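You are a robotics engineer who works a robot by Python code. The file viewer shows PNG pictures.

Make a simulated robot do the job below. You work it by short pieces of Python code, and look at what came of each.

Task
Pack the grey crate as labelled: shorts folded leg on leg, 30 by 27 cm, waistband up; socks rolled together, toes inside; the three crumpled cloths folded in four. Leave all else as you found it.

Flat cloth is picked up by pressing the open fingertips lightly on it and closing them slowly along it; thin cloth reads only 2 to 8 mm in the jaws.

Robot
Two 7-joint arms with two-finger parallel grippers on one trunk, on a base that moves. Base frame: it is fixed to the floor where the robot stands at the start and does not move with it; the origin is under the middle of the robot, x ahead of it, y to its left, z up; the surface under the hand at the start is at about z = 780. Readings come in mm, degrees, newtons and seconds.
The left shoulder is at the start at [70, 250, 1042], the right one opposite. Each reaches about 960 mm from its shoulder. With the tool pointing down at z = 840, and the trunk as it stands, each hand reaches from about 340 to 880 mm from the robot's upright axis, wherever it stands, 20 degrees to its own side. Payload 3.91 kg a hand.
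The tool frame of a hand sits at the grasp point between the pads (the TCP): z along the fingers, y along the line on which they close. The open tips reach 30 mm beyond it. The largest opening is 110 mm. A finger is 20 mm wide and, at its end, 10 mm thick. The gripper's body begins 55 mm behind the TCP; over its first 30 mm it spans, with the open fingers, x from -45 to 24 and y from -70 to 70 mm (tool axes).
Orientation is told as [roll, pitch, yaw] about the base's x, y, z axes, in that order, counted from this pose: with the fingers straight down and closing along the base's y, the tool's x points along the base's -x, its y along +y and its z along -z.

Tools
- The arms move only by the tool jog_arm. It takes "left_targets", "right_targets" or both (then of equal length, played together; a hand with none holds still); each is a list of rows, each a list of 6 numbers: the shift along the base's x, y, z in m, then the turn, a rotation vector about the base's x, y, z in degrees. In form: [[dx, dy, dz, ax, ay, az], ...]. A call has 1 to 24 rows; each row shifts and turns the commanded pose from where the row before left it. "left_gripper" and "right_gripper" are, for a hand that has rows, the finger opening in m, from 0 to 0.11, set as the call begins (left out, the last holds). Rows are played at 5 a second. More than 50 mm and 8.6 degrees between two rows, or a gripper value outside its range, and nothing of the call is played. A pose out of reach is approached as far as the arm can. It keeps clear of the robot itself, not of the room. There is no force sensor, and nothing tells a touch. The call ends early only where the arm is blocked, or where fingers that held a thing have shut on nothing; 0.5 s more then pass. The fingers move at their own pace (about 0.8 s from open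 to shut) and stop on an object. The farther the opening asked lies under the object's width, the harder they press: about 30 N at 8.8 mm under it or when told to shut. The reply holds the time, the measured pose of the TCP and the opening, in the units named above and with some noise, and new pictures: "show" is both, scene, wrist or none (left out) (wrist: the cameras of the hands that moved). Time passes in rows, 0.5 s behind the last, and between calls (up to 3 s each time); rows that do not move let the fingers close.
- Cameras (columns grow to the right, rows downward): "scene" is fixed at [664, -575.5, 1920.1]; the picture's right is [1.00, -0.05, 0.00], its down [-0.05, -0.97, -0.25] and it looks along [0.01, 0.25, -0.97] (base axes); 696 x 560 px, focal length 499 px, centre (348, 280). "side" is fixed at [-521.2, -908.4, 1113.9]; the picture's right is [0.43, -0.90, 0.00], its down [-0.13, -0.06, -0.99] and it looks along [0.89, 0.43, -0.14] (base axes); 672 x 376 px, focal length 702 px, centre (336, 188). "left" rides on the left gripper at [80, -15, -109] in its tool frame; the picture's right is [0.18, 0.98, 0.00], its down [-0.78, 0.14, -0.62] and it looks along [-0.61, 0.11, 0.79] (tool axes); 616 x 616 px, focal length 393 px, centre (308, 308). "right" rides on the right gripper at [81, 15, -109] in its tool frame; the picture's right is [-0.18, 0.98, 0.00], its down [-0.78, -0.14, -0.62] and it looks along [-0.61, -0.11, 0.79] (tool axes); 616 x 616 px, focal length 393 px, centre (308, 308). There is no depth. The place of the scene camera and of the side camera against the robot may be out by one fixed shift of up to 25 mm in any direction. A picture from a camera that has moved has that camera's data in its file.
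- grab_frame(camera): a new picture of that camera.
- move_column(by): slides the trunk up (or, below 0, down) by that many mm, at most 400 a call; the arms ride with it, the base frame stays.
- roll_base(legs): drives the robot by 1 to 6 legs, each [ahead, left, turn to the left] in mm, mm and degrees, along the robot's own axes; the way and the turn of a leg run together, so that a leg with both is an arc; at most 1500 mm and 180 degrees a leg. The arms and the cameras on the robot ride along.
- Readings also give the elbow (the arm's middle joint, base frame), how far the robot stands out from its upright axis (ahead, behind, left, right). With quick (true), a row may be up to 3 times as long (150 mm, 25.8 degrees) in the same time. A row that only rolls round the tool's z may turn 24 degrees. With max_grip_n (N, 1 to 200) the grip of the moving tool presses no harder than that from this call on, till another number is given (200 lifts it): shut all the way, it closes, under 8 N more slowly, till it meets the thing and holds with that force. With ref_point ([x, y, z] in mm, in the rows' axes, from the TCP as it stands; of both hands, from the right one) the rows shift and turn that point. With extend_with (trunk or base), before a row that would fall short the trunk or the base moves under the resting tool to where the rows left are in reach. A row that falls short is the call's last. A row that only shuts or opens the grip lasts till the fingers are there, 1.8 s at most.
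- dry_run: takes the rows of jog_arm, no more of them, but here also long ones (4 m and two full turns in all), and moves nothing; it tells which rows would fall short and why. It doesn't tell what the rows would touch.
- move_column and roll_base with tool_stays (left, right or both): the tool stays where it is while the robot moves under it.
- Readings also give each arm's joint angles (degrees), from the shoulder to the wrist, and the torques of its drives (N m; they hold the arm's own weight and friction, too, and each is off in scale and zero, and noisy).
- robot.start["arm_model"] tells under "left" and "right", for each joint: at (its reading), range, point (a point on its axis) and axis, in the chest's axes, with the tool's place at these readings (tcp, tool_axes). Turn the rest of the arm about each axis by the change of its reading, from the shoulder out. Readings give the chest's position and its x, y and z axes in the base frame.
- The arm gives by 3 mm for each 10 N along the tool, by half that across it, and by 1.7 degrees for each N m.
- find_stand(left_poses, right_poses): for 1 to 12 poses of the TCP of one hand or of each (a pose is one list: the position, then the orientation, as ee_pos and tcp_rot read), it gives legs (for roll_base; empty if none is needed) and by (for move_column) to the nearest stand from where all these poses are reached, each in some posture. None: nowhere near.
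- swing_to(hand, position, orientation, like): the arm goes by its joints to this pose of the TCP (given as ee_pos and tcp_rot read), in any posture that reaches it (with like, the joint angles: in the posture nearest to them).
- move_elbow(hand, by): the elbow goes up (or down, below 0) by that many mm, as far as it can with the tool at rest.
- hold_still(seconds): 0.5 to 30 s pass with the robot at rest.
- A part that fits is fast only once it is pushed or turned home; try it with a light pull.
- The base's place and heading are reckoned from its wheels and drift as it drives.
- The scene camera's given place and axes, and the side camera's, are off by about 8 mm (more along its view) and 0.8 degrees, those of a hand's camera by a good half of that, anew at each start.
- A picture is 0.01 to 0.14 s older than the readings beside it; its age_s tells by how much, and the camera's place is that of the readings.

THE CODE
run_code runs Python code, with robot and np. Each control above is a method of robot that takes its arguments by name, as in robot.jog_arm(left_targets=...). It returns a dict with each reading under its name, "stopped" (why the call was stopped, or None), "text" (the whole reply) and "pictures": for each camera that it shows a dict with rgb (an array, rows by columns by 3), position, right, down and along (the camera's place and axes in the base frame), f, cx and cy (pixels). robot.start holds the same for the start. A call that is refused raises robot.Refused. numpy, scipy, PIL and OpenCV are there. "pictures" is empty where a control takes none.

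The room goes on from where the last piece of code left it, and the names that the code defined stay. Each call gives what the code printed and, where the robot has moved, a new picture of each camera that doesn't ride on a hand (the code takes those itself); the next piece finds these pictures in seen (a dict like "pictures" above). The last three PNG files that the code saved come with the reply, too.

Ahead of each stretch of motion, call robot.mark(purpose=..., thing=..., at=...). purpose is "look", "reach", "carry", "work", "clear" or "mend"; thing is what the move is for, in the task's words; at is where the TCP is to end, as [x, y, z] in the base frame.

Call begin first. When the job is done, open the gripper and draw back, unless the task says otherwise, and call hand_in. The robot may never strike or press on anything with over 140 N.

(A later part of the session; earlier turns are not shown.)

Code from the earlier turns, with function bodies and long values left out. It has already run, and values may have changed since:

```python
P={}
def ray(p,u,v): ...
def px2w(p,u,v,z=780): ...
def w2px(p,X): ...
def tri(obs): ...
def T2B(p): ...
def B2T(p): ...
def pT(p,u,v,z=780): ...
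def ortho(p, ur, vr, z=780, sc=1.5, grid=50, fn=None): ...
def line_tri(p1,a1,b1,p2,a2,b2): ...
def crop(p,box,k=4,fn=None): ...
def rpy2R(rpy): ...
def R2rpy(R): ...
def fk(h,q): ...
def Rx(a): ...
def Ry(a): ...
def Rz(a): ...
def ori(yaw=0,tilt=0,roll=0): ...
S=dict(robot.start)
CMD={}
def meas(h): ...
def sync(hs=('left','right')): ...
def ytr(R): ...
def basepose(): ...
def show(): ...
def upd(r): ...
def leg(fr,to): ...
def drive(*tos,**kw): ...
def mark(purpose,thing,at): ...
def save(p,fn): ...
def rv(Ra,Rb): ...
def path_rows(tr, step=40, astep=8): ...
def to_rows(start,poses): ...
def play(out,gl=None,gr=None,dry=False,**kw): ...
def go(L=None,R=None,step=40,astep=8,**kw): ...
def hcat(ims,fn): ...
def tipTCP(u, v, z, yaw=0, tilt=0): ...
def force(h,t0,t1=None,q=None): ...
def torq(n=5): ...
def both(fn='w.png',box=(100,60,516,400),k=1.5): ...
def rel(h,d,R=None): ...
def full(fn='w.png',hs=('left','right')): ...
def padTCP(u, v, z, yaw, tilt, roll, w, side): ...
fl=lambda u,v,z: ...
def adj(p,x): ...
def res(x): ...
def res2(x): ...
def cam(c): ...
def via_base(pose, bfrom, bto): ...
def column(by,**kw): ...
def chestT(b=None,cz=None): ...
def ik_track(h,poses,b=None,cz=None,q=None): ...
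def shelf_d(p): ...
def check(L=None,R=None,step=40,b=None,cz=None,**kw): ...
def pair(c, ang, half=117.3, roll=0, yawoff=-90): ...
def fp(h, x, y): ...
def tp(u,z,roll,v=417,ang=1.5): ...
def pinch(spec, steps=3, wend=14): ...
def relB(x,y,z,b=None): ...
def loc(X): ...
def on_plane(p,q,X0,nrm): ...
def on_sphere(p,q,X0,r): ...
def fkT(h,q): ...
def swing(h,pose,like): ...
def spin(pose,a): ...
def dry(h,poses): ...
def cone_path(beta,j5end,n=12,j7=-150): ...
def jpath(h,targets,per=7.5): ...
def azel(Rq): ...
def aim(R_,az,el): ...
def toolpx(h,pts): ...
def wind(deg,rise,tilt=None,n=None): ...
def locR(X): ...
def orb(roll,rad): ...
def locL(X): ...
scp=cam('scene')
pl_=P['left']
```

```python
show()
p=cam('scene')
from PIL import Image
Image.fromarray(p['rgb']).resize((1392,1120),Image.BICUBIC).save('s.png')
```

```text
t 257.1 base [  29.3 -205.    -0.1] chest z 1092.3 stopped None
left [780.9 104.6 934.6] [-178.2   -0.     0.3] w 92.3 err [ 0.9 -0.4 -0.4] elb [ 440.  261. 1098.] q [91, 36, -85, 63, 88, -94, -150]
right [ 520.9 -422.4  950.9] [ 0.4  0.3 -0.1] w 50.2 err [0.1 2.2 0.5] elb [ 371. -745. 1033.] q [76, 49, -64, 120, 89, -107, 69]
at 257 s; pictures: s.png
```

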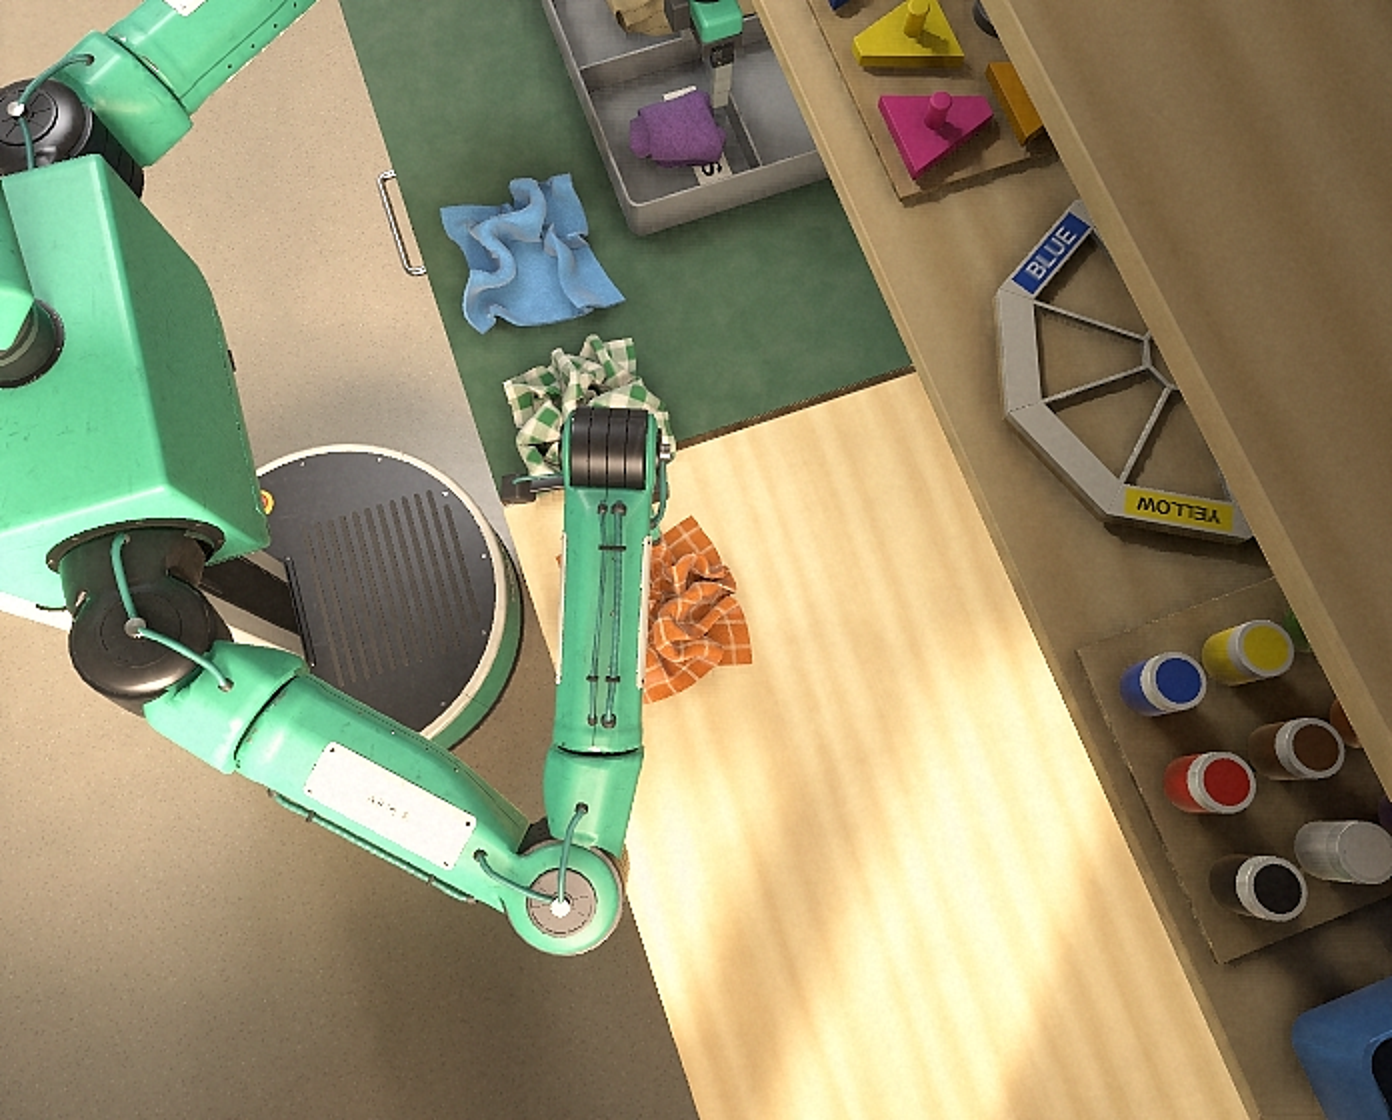

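```python
pl=cam('left');pr=cam('right')
hcat([Image.fromarray(pl['rgb']).rotate(180),Image.fromarray(pr['rgb']).rotate(180)],'w.png')
ortho(P['scene'],(380,950),(-700,250),780,1.5,fn='o.png')
ortho(pr,(380,800),(-650,-80),780,2.2,fn='o2.png')
```

```text
at 257 s; pictures: w.png, o.png, o2.png
```

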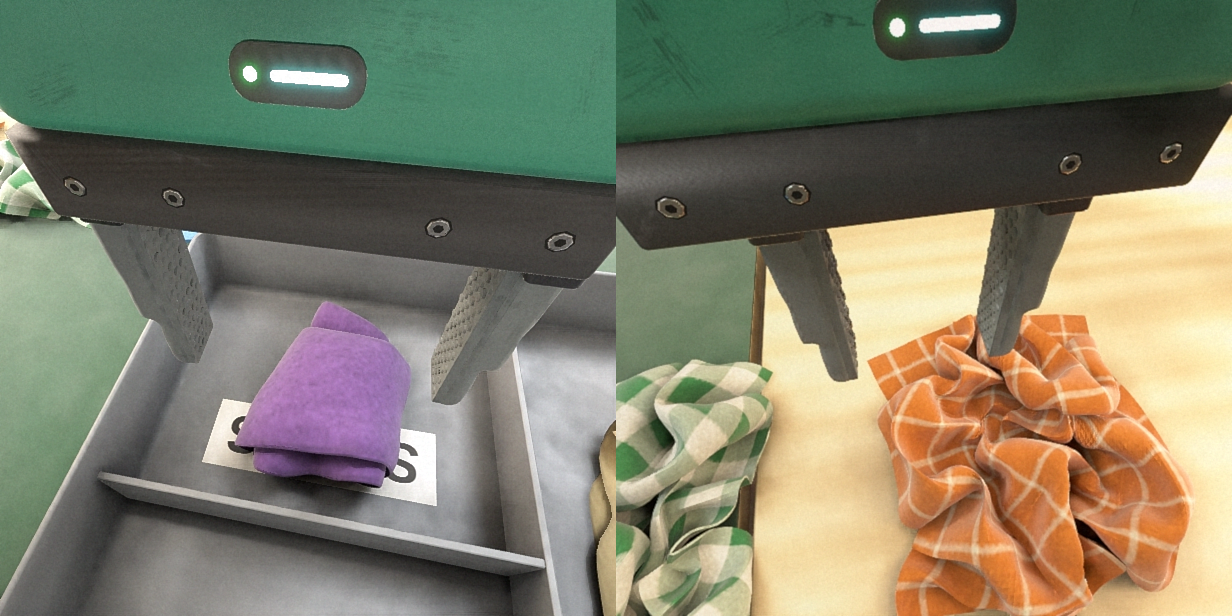

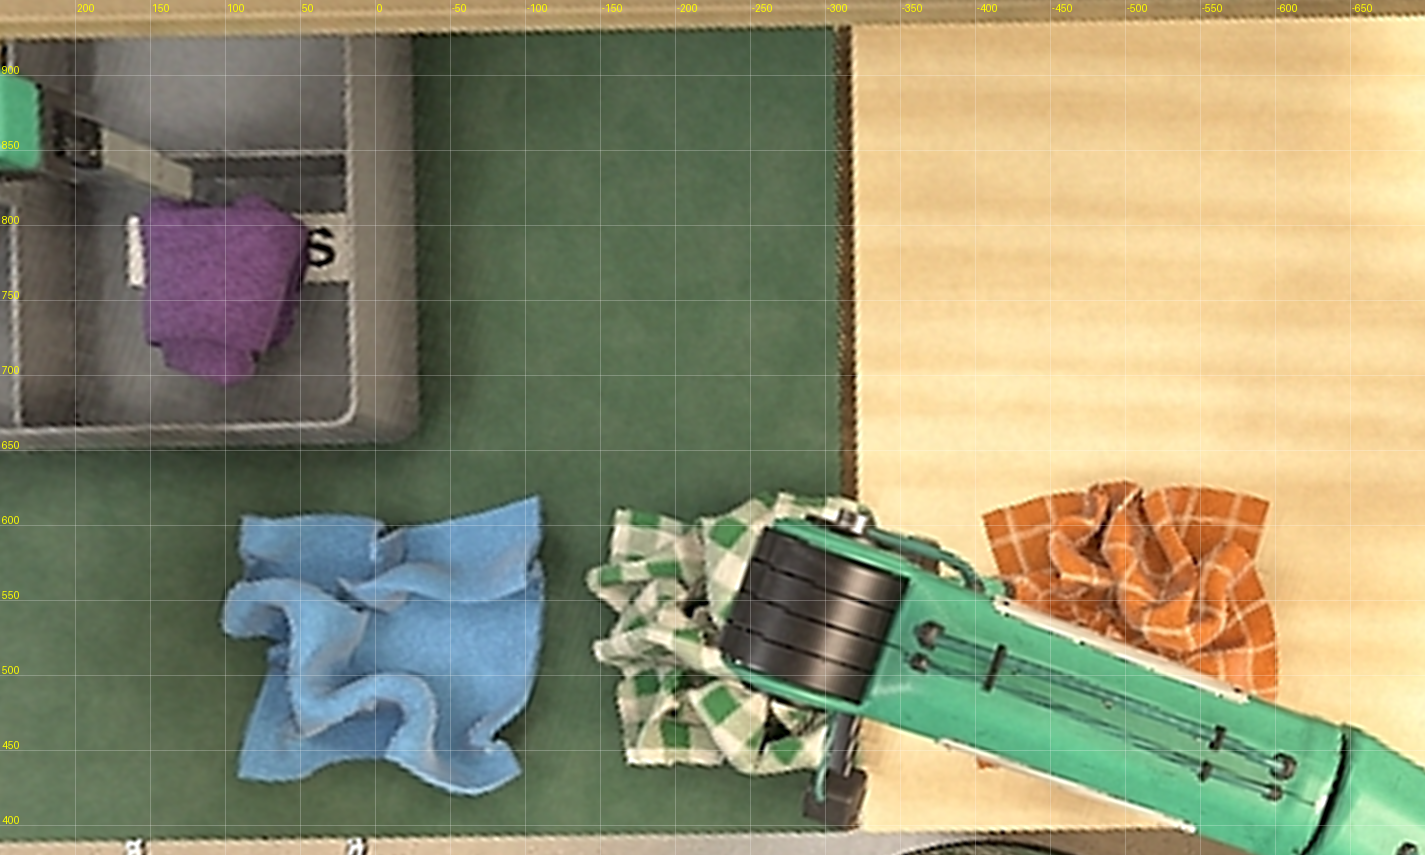

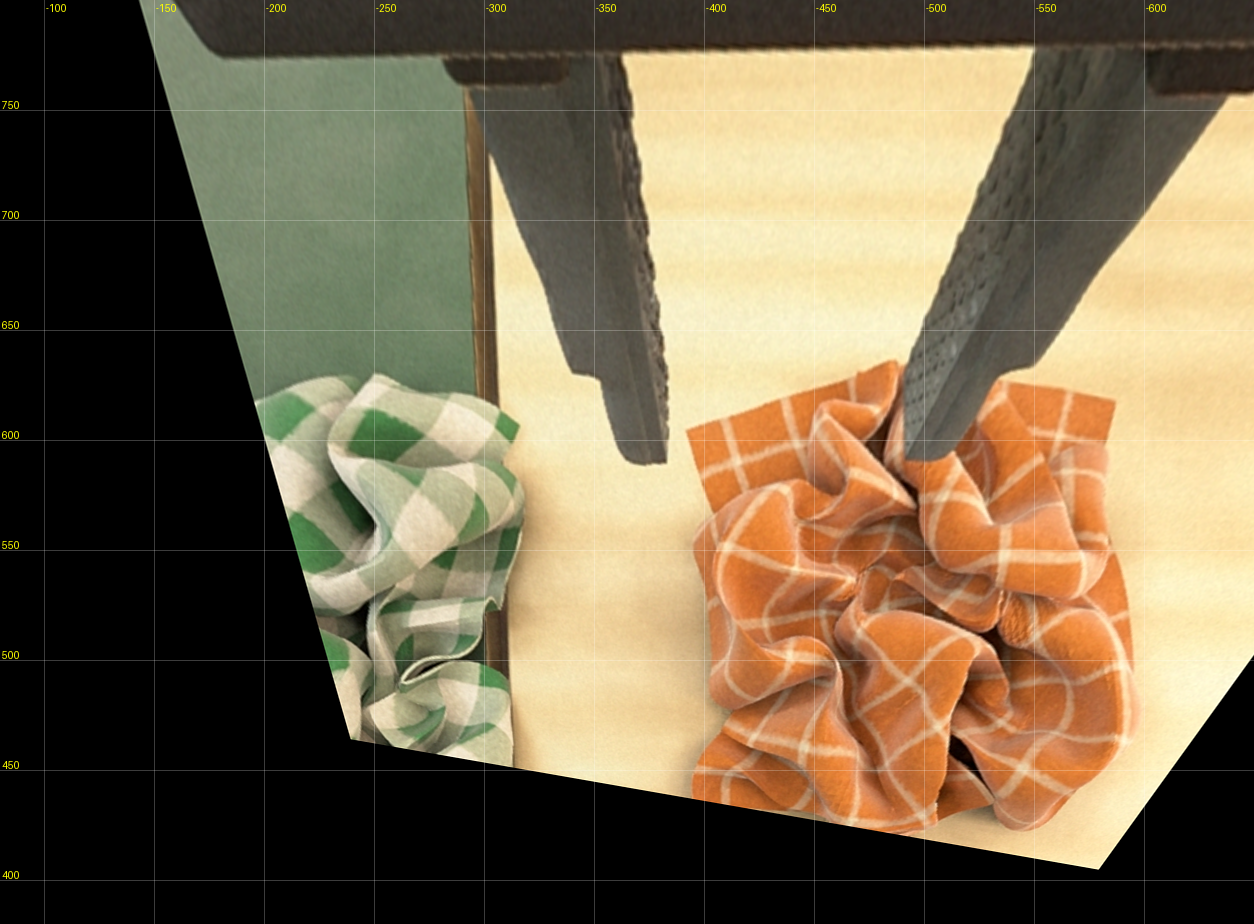

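```python
mark('reach','crumpled cloth (orange)',(585,-410,810))
drive((10,-510,0));show()
p=cam('scene');ortho(p,(380,720),(-680,-280),780,3,fn='o.png')
pl=cam('left');pr=cam('right')
hcat([Image.fromarray(pl['rgb']).rotate(180),Image.fromarray(pr['rgb']).rotate(180)],'w.png')
print(S['text'][:1500])
```

```text
t 259.8 base [  11.1 -519.9   -0.4] chest z 1092.5 stopped None
left [ 759.9 -211.5  934.8] [-178.3   -0.     0.3] w 92.3 err [0. 0. 0.] elb [ 421.  -54. 1098.] q [91, 36, -85, 64, 88, -94, -150]
right [ 499.2 -738.5  950.8] [ 0.3  0.3 -0. ] w 50.2 err [0. 0. 0.] elb [  348. -1060.  1033.] q [76, 49, -64, 120, 89, -107, 69]
clock: 259.8
left_ee_pos: [788.7, 8.9, 934.8]
left_tcp_rot: [0.3, 0.0, -162.1]
left_grip_width: 92.3
left_joint angles: [90.7, 35.8, -85.4, 63.5, 88.4, -94.3, -150.3]
left_joint torques: [29.46, 0.4, 8.88, -0.13, 0.03, 0.04, 0.13]
left_elbow: [419.0, 65.2, 1097.9]
right_ee_pos: [685.4, -569.9, 950.8]
right_tcp_rot: [0.0, -0.3, 16.5]
right_grip_width: 50.2
right_joint angles: [75.7, 48.8, -64.3, 120.5, 88.7, -107.3, 68.6]
right_joint torques: [18.1, 2.66, 8.73, 0.41, -0.08, 0.1, 0.23]
right_elbow: [630.0, -921.0, 1033.0]
trunk travel left (down, up): [-528.0, 412.0]
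robot x, y, heading: [155.7, -496.2, 15.8]
stands out: [850.0, 290.0, 540.0, 620.0]
chest position: [160.1, -494.7, 1092.5]
chest axes: [[0.9619, 0.2733, -0.0042], [-0.2733, 0.9619, 0.0005], [0.0042, 0.0007, 1.0]]
at 260 s; pictures: scene, side, o.png, w.png
```

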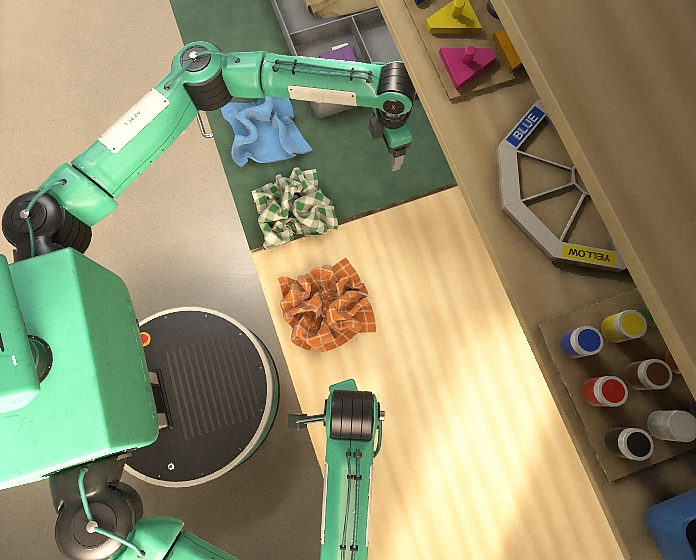

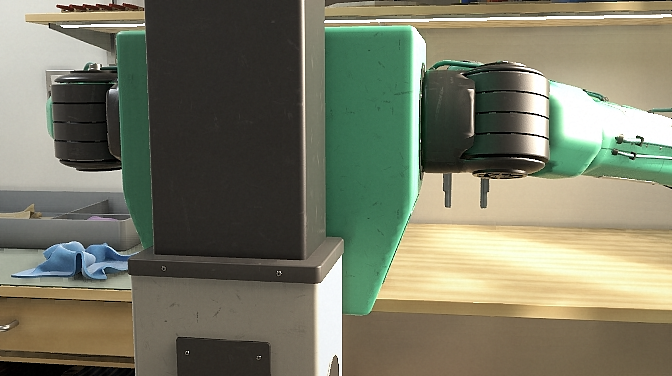

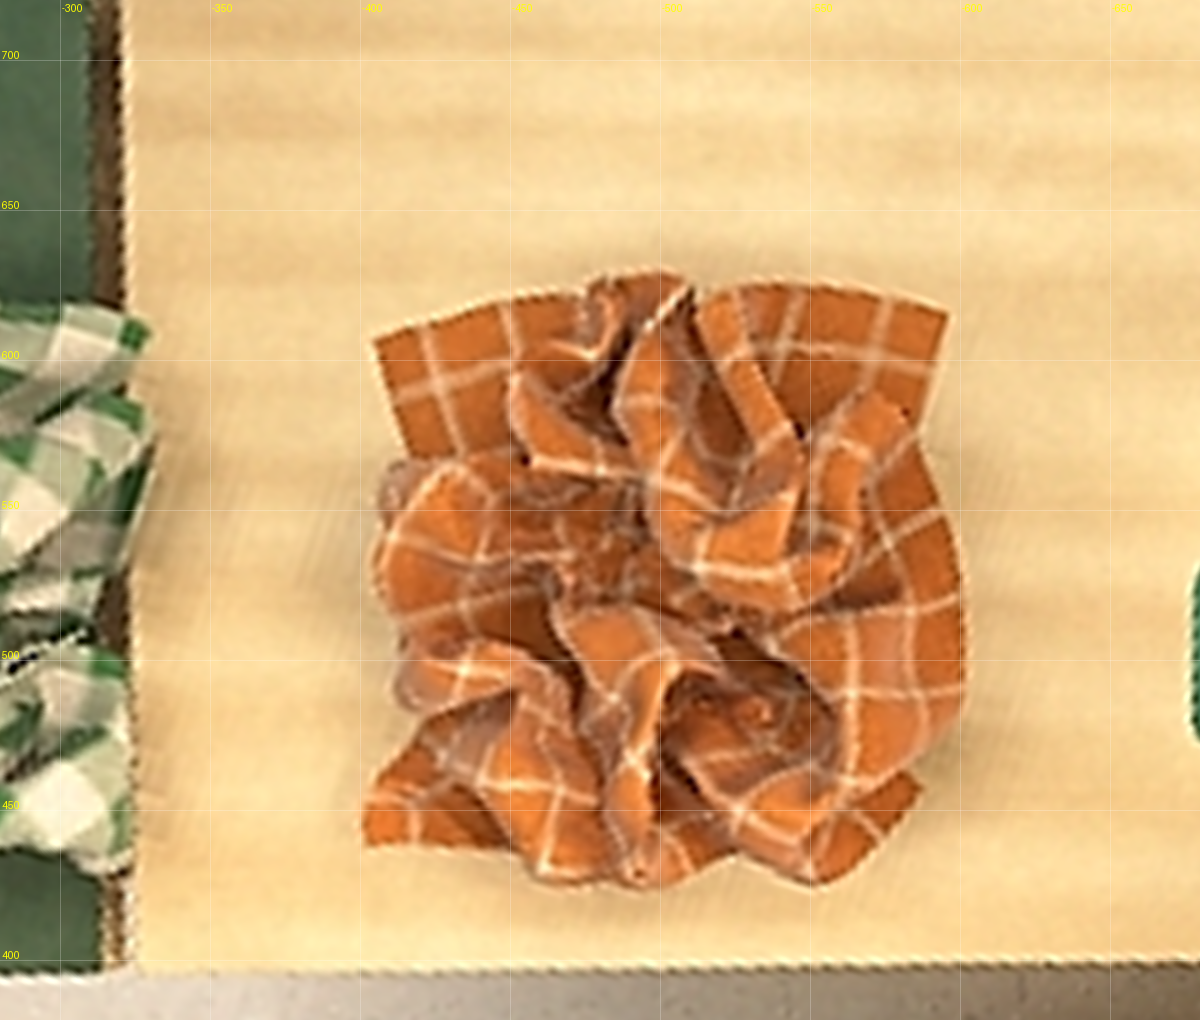

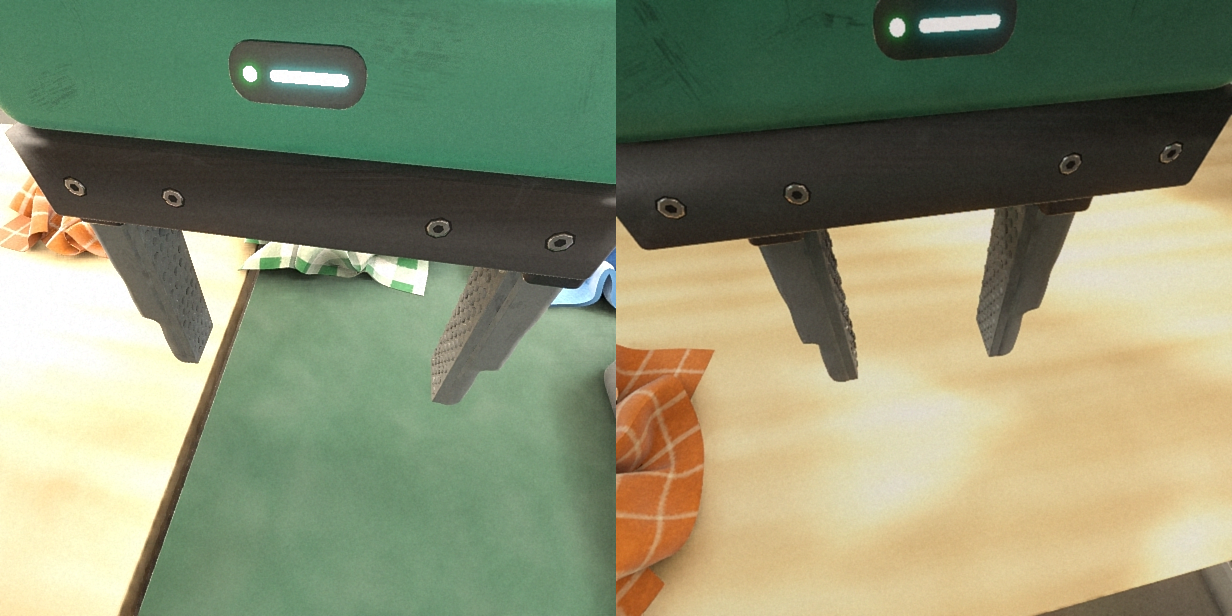

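```python
def cornerpose(c,ang,hand,z,inw=22,side=13,tilt=0):
    # c: corner (u,v); ang: turn of the cloth's axes at that corner; pinch centre inw from the far edge, side from the side edge
    e1=Rz(ang)@np.array([-1.,0,0]);e2=Rz(ang)@np.array([0,-1. if hand=='left' else 1.,0])
    p=np.array([c[0],c[1],0.])+e1*inw+e2*side
    return tipTCP(p[0],p[1],z,ang+(-90 if hand=='left' else 90),tilt)
print(pT(P['right'],616-(713-616),616-350,779))
Lp=cornerpose((605,-398),17,'left',835);Rp=cornerpose((616,-589),-13,'right',835)
L=[((650,-370,915),ori(-95)),Lp];R=[((570,-620,915),ori(62)),Rp]
check(L,R)
```

```text
[ 616.9 -580.8  779. ]
left n 14 ikerr 0 shelf: elb 359 wr 139 cam 220 | elb vmin -80 zmin 1055 cam zmin 974 end [ 433.  -80. 1055.] | lim [80. 55. 60. 44. 75. 21. 32.] q [ 83.  32. -87. 100.  85. -90.  -5.]
right n 14 ikerr 0 shelf: elb 393 wr 233 cam 317 | elb vmin -1051 zmin 1004 cam zmin 974 end [ 446. -906. 1004.] | lim [ 93.  45.  71.  26.  76.   8. 109.] q [ 75.  22. -76.  94.  77. -99.  -8.]
dry 14 every row is in reach
at 260 s; pictures: scene, side
```

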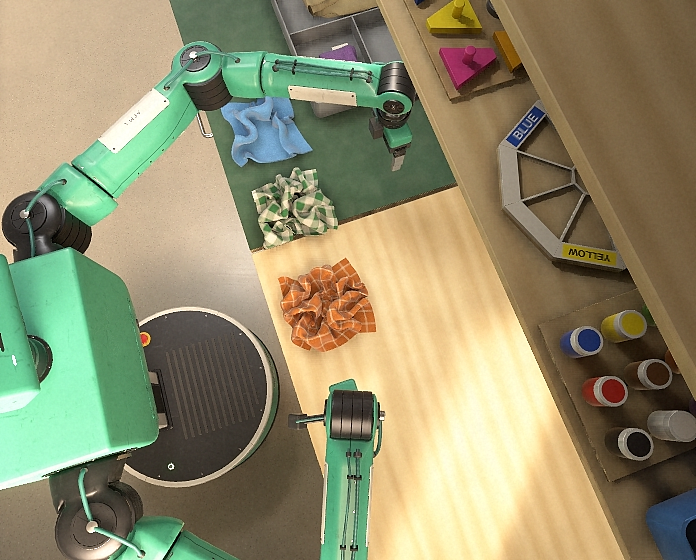

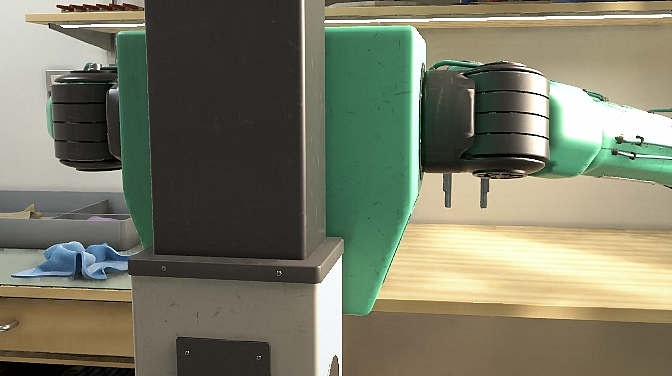

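```python
Lp=cornerpose((606,-391),17,'left',830);Rp=cornerpose((617,-581),-13,'right',830)
mark('reach','crumpled cloth (orange), far corners',Lp[0])
go([((640,-370,905),ori(-92)),Lp],[((575,-605,905),ori(60)),Rp],gl=34,gr=34);show()
full()
hcat([ortho(P['left'],(530,670),(-470,-350),780,5,grid=20),ortho(P['right'],(530,670),(-620,-500),780,5,grid=20)],'o.png')
```

```text
t 263.7 base [  11.1 -519.9   -0.4] chest z 1091.9 stopped None
left [ 589.8 -409.2  859.7] [-72.8  -0.1   0.1] w 33.8 err [ 1.   0.7 -0.3] elb [ 430.  -74. 1052.] q [83, 32, -87, 101, 84, -90, -5]
right [ 598.3 -564.8  859.7] [77.   0.2  0.1] w 34.4 err [-0.2 -1.5 -0.3] elb [ 450. -907. 1025.] q [79, 22, -82, 94, 80, -94, -7]
at 264 s; pictures: scene, side, w.png, o.png
```

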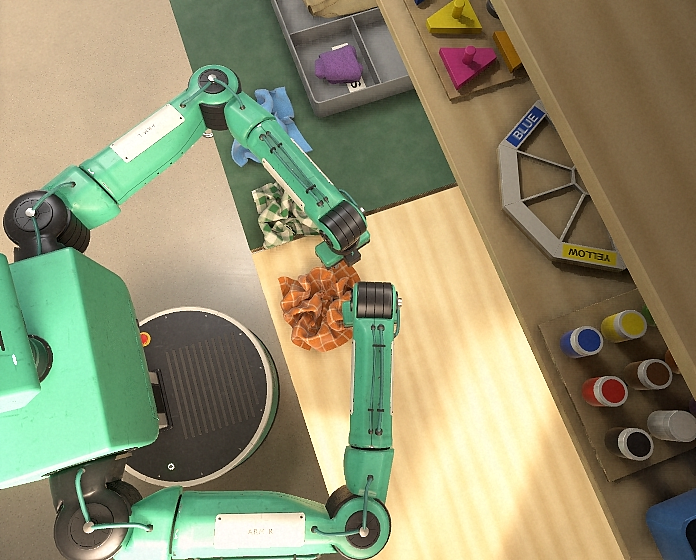

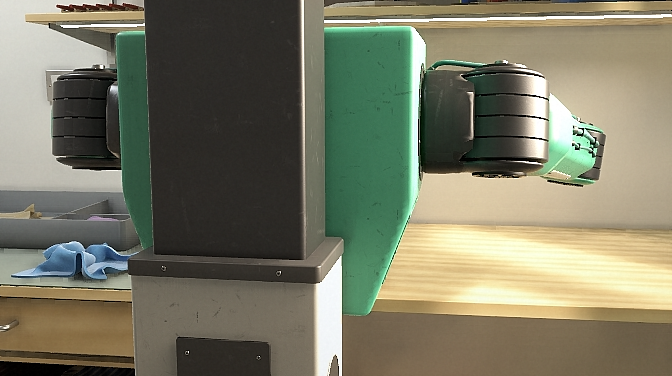

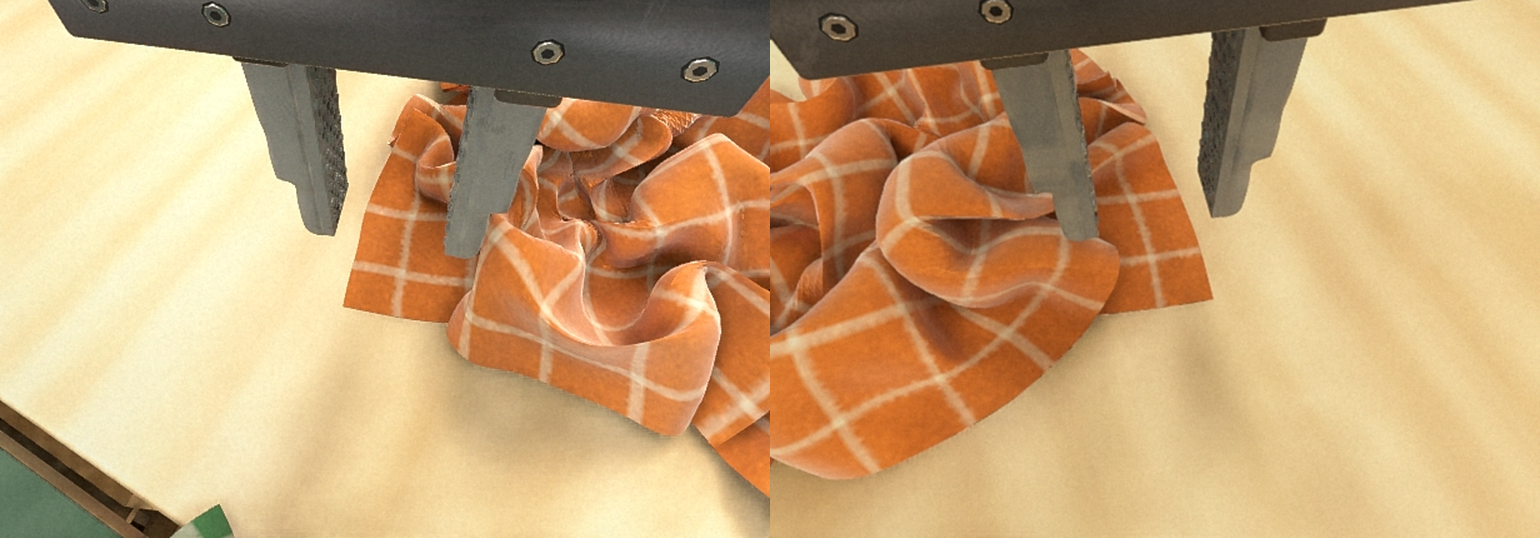

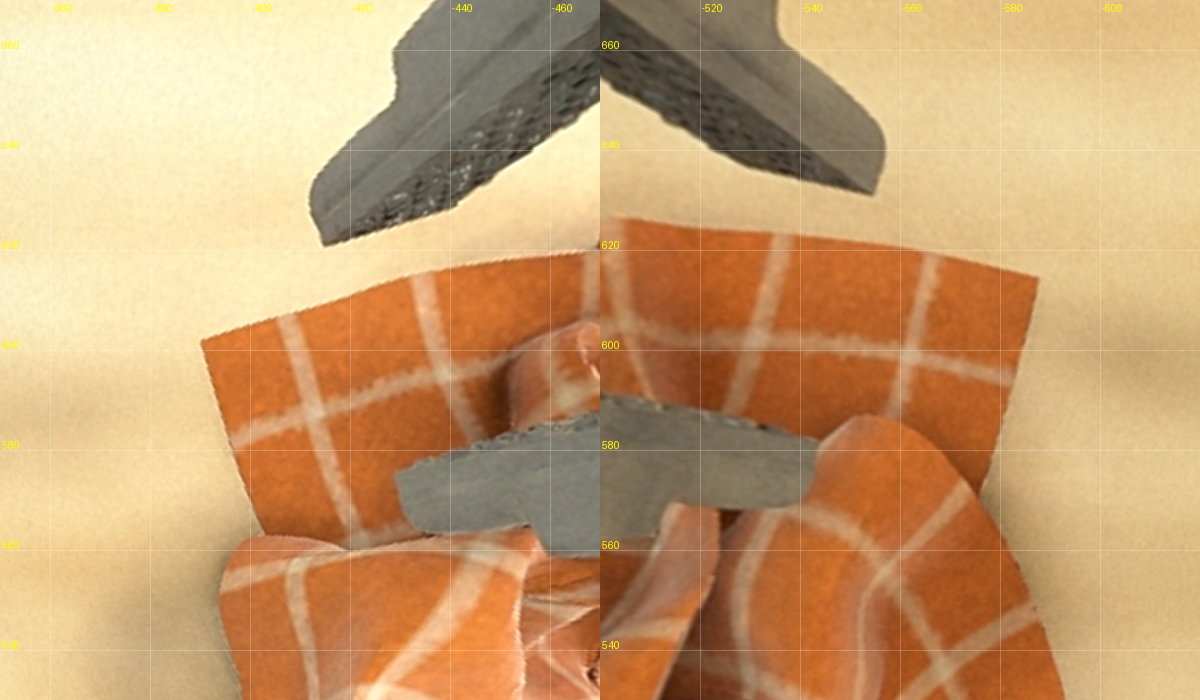

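```python
cL,aL=(602,-390),17;cR,aR=(614.5,-586),-12
def cp(z,inw): return cornerpose(cL,aL,'left',z,inw),cornerpose(cR,aR,'right',z,inw)
a=cp(788,4);b=cp(785,22);c=cp(777.5,22)
mark('reach','crumpled cloth (orange), far corners',c[0][0])
go([a[0]+(25,),b[0]+(10,),c[0]+(4,)],[a[1]+(25,),b[1]+(10,),c[1]+(4,)]);show();both()
```

```text
t 265.2 base [  11.1 -519.9   -0.4] chest z 1092.1 stopped None
left [ 585.5 -408.4  808.8] [-72.8  -0.1   0.1] w 33.8 err [0.8 0.5 1.3] elb [ 425.  -74. 1025.] q [79, 32, -89, 100, 80, -87, -5]
right [ 595.  -569.6  809.2] [77.9  0.1 -0.3] w 34.2 err [-0.7 -0.9  1.7] elb [ 443. -910.  999.] q [75, 23, -84, 94, 76, -91, -8]
at 265 s; pictures: scene, side, w.png
```

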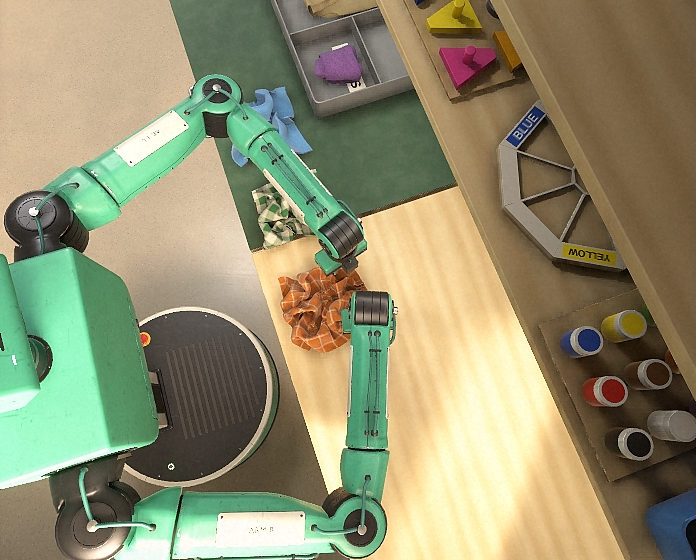

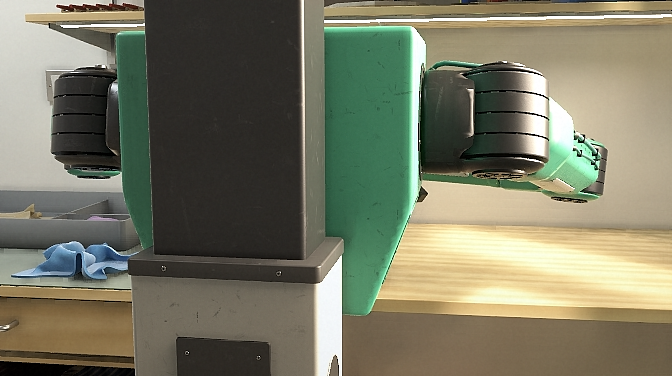

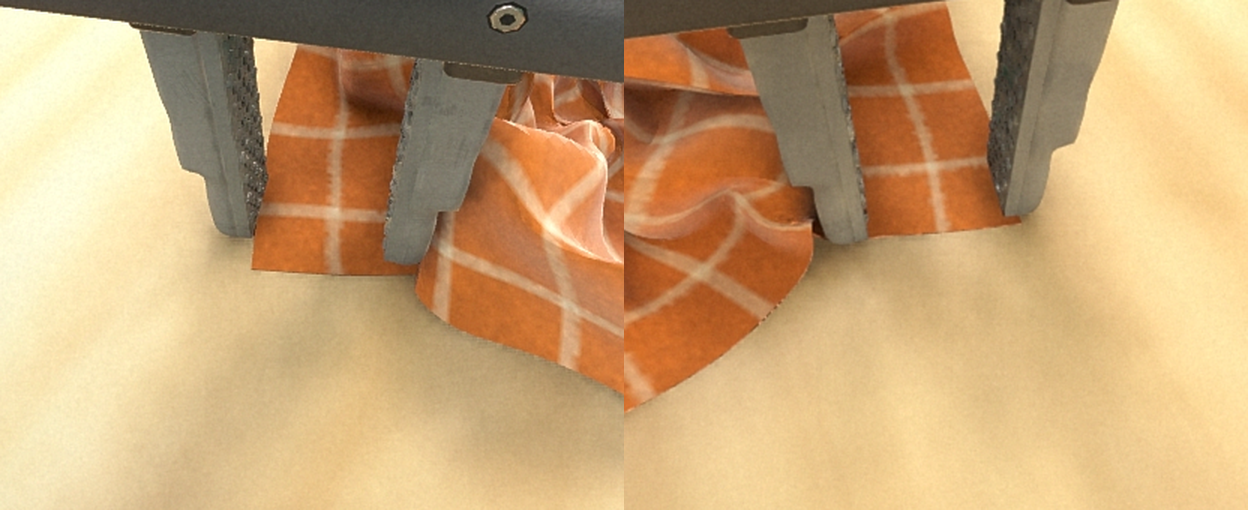

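```python
pinch({'left':(34,None),'right':(34,None)});show();both()
```

```text
t 268.8 base [  11.1 -519.9   -0.4] chest z 1091.8 stopped None
left [ 585.7 -408.6  808.7] [-72.8   0.1  -0.1] w 0.0 err [0.9 0.2 1.2] elb [ 425.  -74. 1025.] q [79, 32, -89, 100, 80, -87, -5]
right [ 595.  -569.9  809.3] [78.   0.2  0. ] w 1.9 err [-0.7 -1.2  1.8] elb [ 442. -911.  998.] q [75, 23, -84, 94, 76, -91, -9]
at 269 s; pictures: scene, side, w.png
```

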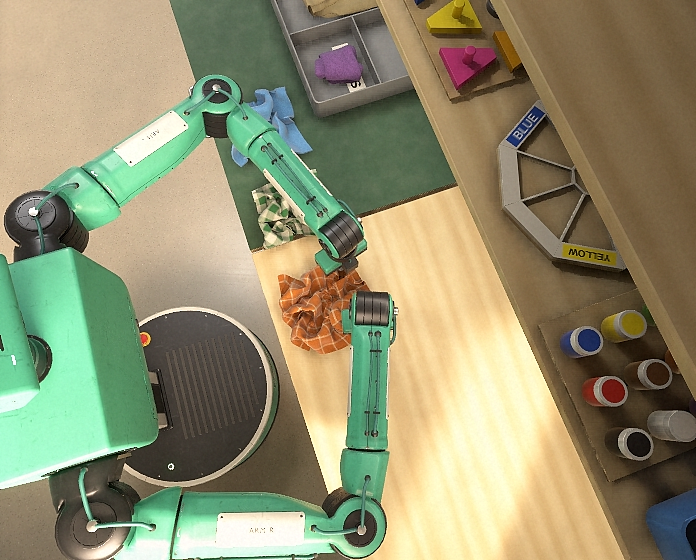

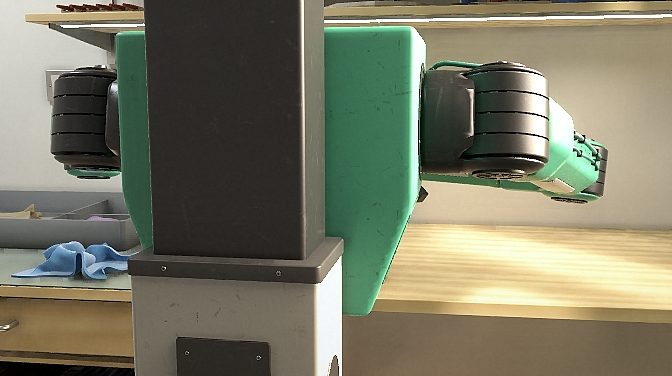

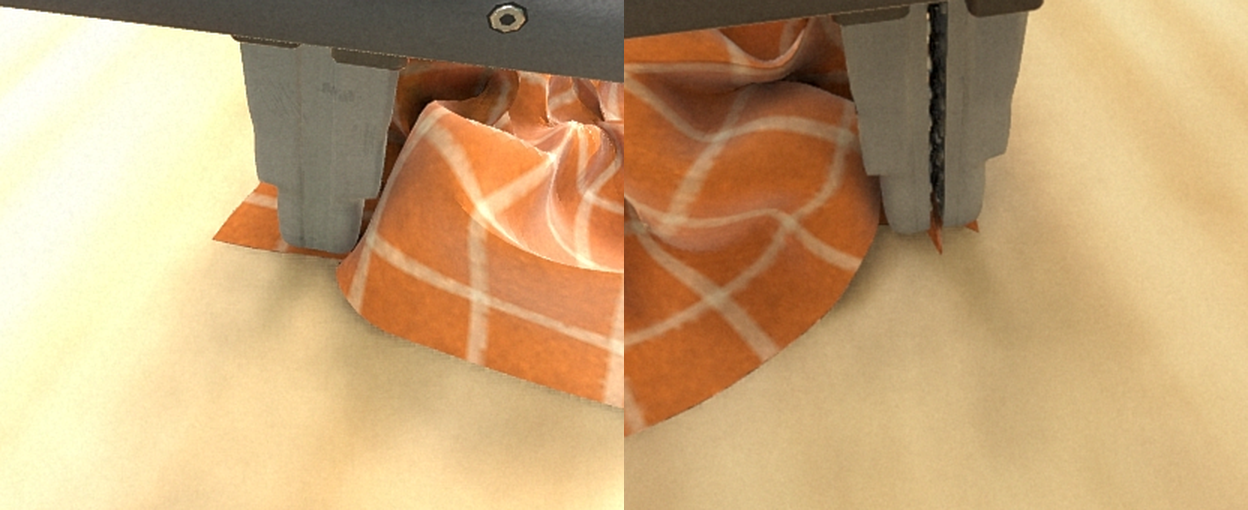

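```python
def bp(h,x,y,box=(100,60,516,400),k=1.5):
    if h=='right': x-=int((box[2]-box[0])*k)
    return box[2]-x/k-.5,box[3]-y/k-.5
def loc(h,X):  # table point -> tool axes
    p,R=meas(h);return (R.T@(np.array(X)-p)).round(1)
for xy in[(213,240),(260,183),(338,259),(285,243),(355,248)]:
    X=pT(P['left'],*bp('left',*xy),779.5);print(xy,X.round(1),loc('left',X))
for xy in[(979,233),(941,254),(893,232),(965,228)]:
    X=pT(P['right'],*bp('right',*xy),779.5);print(xy,X.round(1),loc('right',X))
hcat([Image.fromarray(P[h]['rgb']).crop((230,190,400,300)).rotate(180).resize((765,495),Image.BICUBIC) for h in('left','right')],'z.png')
```

```text
(213, 240) [ 607.4 -387.9  779.5] [13.4 26.9 29.1]
(260, 183) [ 605.6 -408.9  779.5] [-6.1 19.  29.2]
(338, 259) [ 576.2 -398.1  779.5] [12.9 -5.9 29.2]
(285, 243) [ 590.4 -395.8  779.5] [10.9  8.3 29.2]
(355, 248) [ 573.7 -402.9  779.5] [ 9.1 -9.7 29.2]
(979, 233) [ 601.7 -586.1  779.5] [14.5 -9.8 29.7]
(941, 254) [ 590.  -587.9  779.5] [18.7  1.2 29.7]
(893, 232) [ 580.6 -577.1  779.5] [10.1 12.6 29.8]
(965, 228) [ 598.8 -583.3  779.5] [12.4 -6.5 29.8]
at 269 s; pictures: z.png
```

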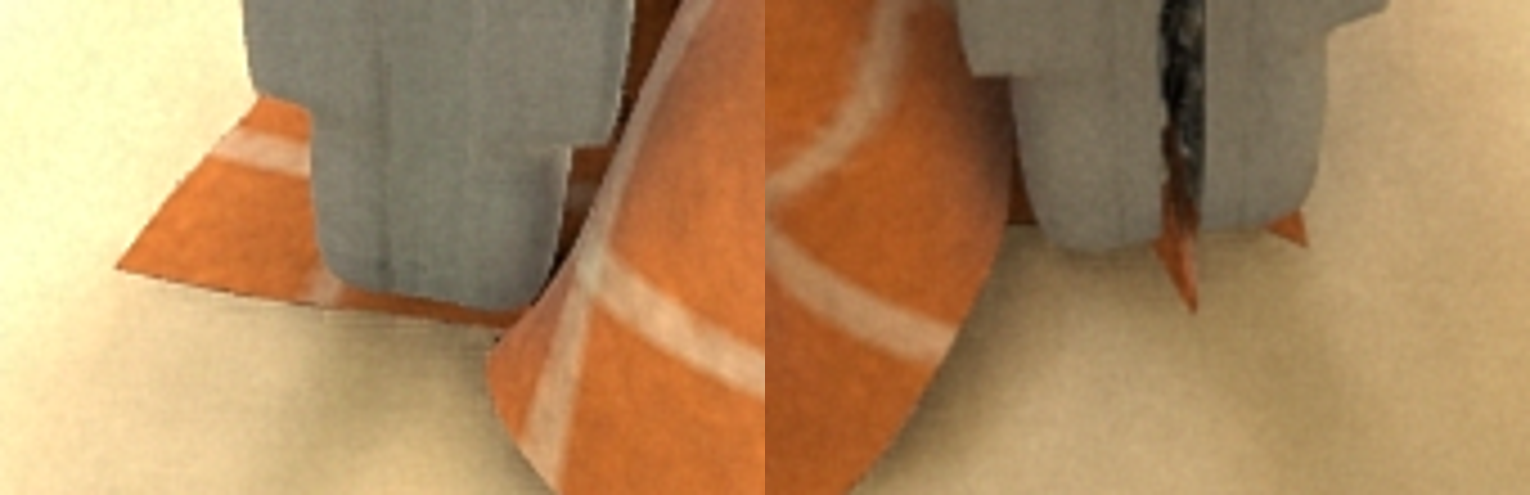

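```python
p0,R0_=CMD['left'];p1=p0+R0_[:,1]*-6
mark('mend','crumpled cloth (orange), left corner',p1)
go([(p0+[0,0,6],R0_)])
go([(p1+[0,0,6],R0_),(p1+[0,0,5],R0_),(p1+[0,0,-.7],R0_,4)],gl=36);show()
ia=Image.fromarray(cam('left')['rgb']).crop((200,150,430,320)).rotate(180).resize((690,510),Image.BICUBIC);ia.save('z.png')
```

```text
t 270.5 base [  11.1 -519.9   -0.4] chest z 1092.9 stopped None
left [ 580.2 -409.6  808.2] [-72.8   0.1  -0.1] w 36.0 err [1.1 1.  1.4] elb [ 424.  -72. 1026.] q [79, 33, -89, 101, 80, -86, -4]
right [ 594.8 -570.   809.3] [78.   0.2  0. ] w 1.9 err [-0.9 -1.3  1.8] elb [ 442. -911.  998.] q [75, 23, -84, 94, 76, -91, -9]
at 270 s; pictures: scene, side, z.png
```

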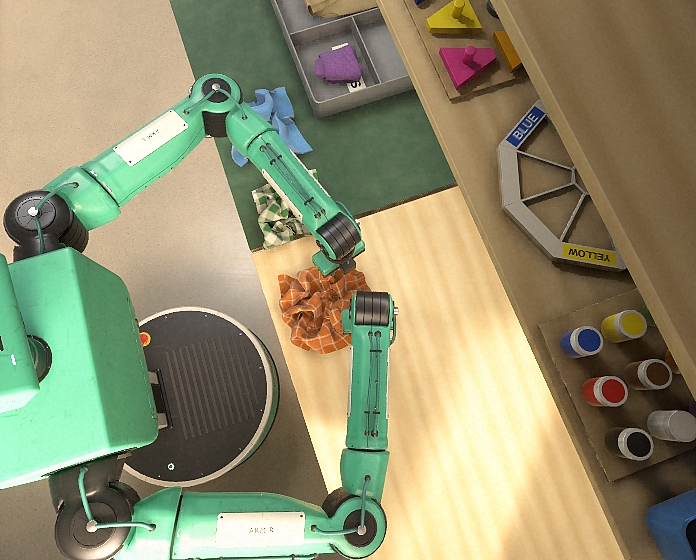

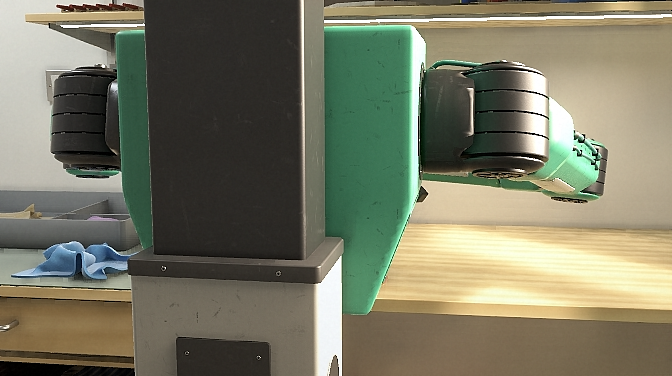

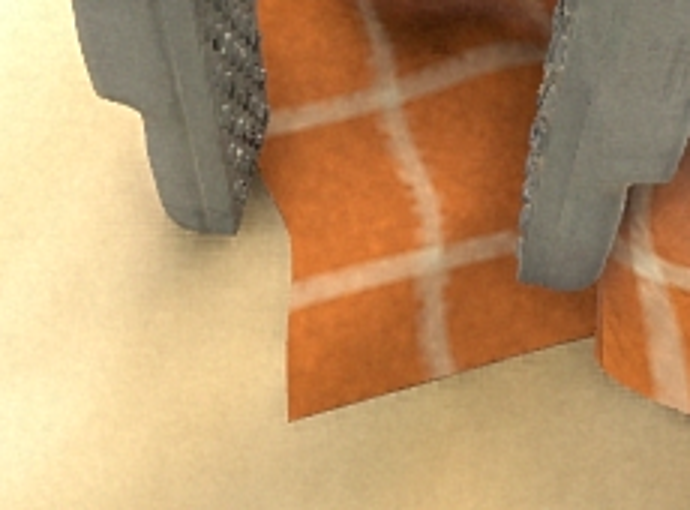

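```python
def zp(x,y): return 430-x/3-.5,320-y/3-.5
for xy in[(289,420),(290,232),(262,175),(597,338),(236,235),(518,283),(436,258)]:
    X=pT(P['left'],*zp(*xy),779.5);print(xy,X.round(1),loc('left',X))
full('w.png',('left',))
ortho(cam('scene'),(400,680),(-640,-340),780,3,fn='o.png')
```

```text
(289, 420) [ 576.2 -375.6  779.5] [33.7  6.4 28.6]
(290, 232) [ 588.4 -397.2  779.5] [ 9.5 11.6 28.7]
(262, 175) [ 596.  -403.   779.5] [ 1.7 17.2 28.7]
(597, 338) [ 547.7 -401.9  779.5] [ 17.  -28.6  28.7]
(236, 235) [ 594.4 -393.6  779.5] [11.2 18.4 28.6]
(518, 283) [ 559.2 -404.2  779.5] [ 11.4 -18.4  28.7]
(436, 258) [ 569.9 -402.6  779.5] [ 9.8 -7.7 28.7]
at 270 s; pictures: w.png, o.png
```

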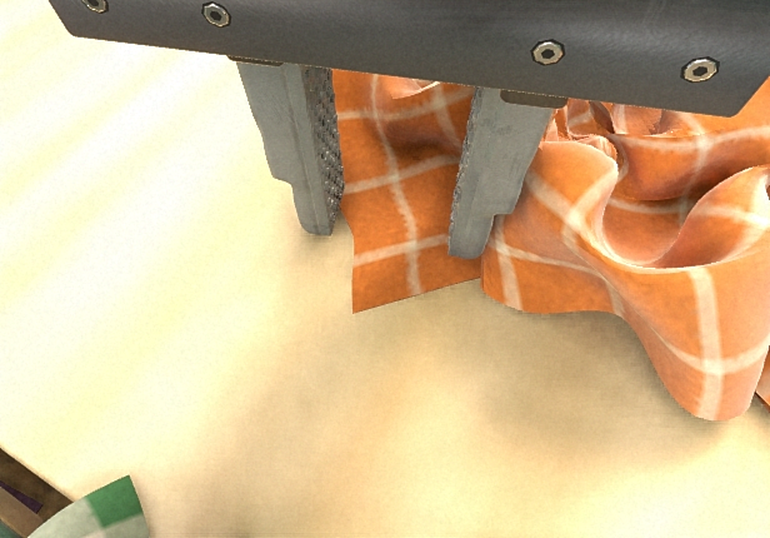

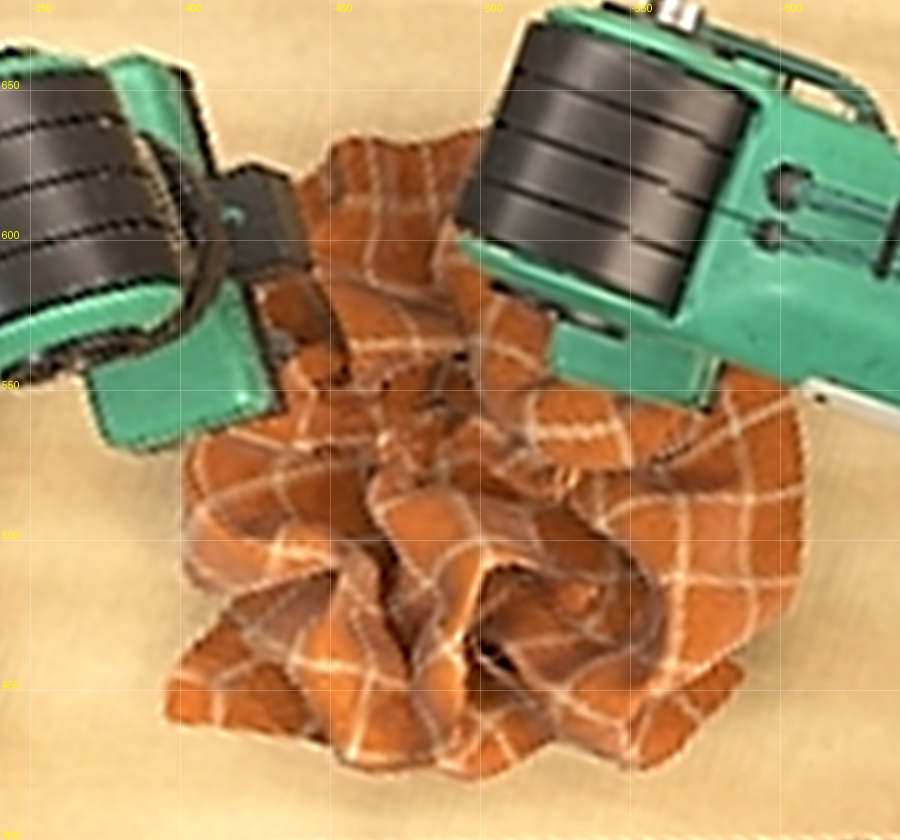

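```python
p0,R0_=CMD['left']
a=cornerpose((576.2-1,-375.6-1),33,'left',783,21,18);b=cornerpose((576.2-1,-375.6-1),33,'left',776.8,21,18)
mark('mend','crumpled cloth (orange), left corner',b[0])
go([(p0+[0,0,6],R0_)])
go([a+(6,),b+(4,)],gl=28);show()
def zoom(hs=('left','right'),fn='z.png'):
    hcat([Image.fromarray(cam(h)['rgb']).crop((200,150,430,320)).rotate(180).resize((690,510),Image.BICUBIC) for h in hs],fn)
zoom()
```

```text
t 272.2 base [  11.1 -519.9   -0.4] chest z 1092.8 stopped None
left [ 568.8 -402.6  808.6] [-56.8   0.2  -0.1] w 28.0 err [1.4 0.6 1.8] elb [ 417.  -63. 1021.] q [78, 34, -88, 104, 79, -87, 13]
right [ 594.9 -570.   809.3] [78.   0.2  0. ] w 1.9 err [-0.8 -1.3  1.8] elb [ 442. -911.  998.] q [75, 23, -84, 94, 76, -91, -9]
at 272 s; pictures: scene, side, z.png
```

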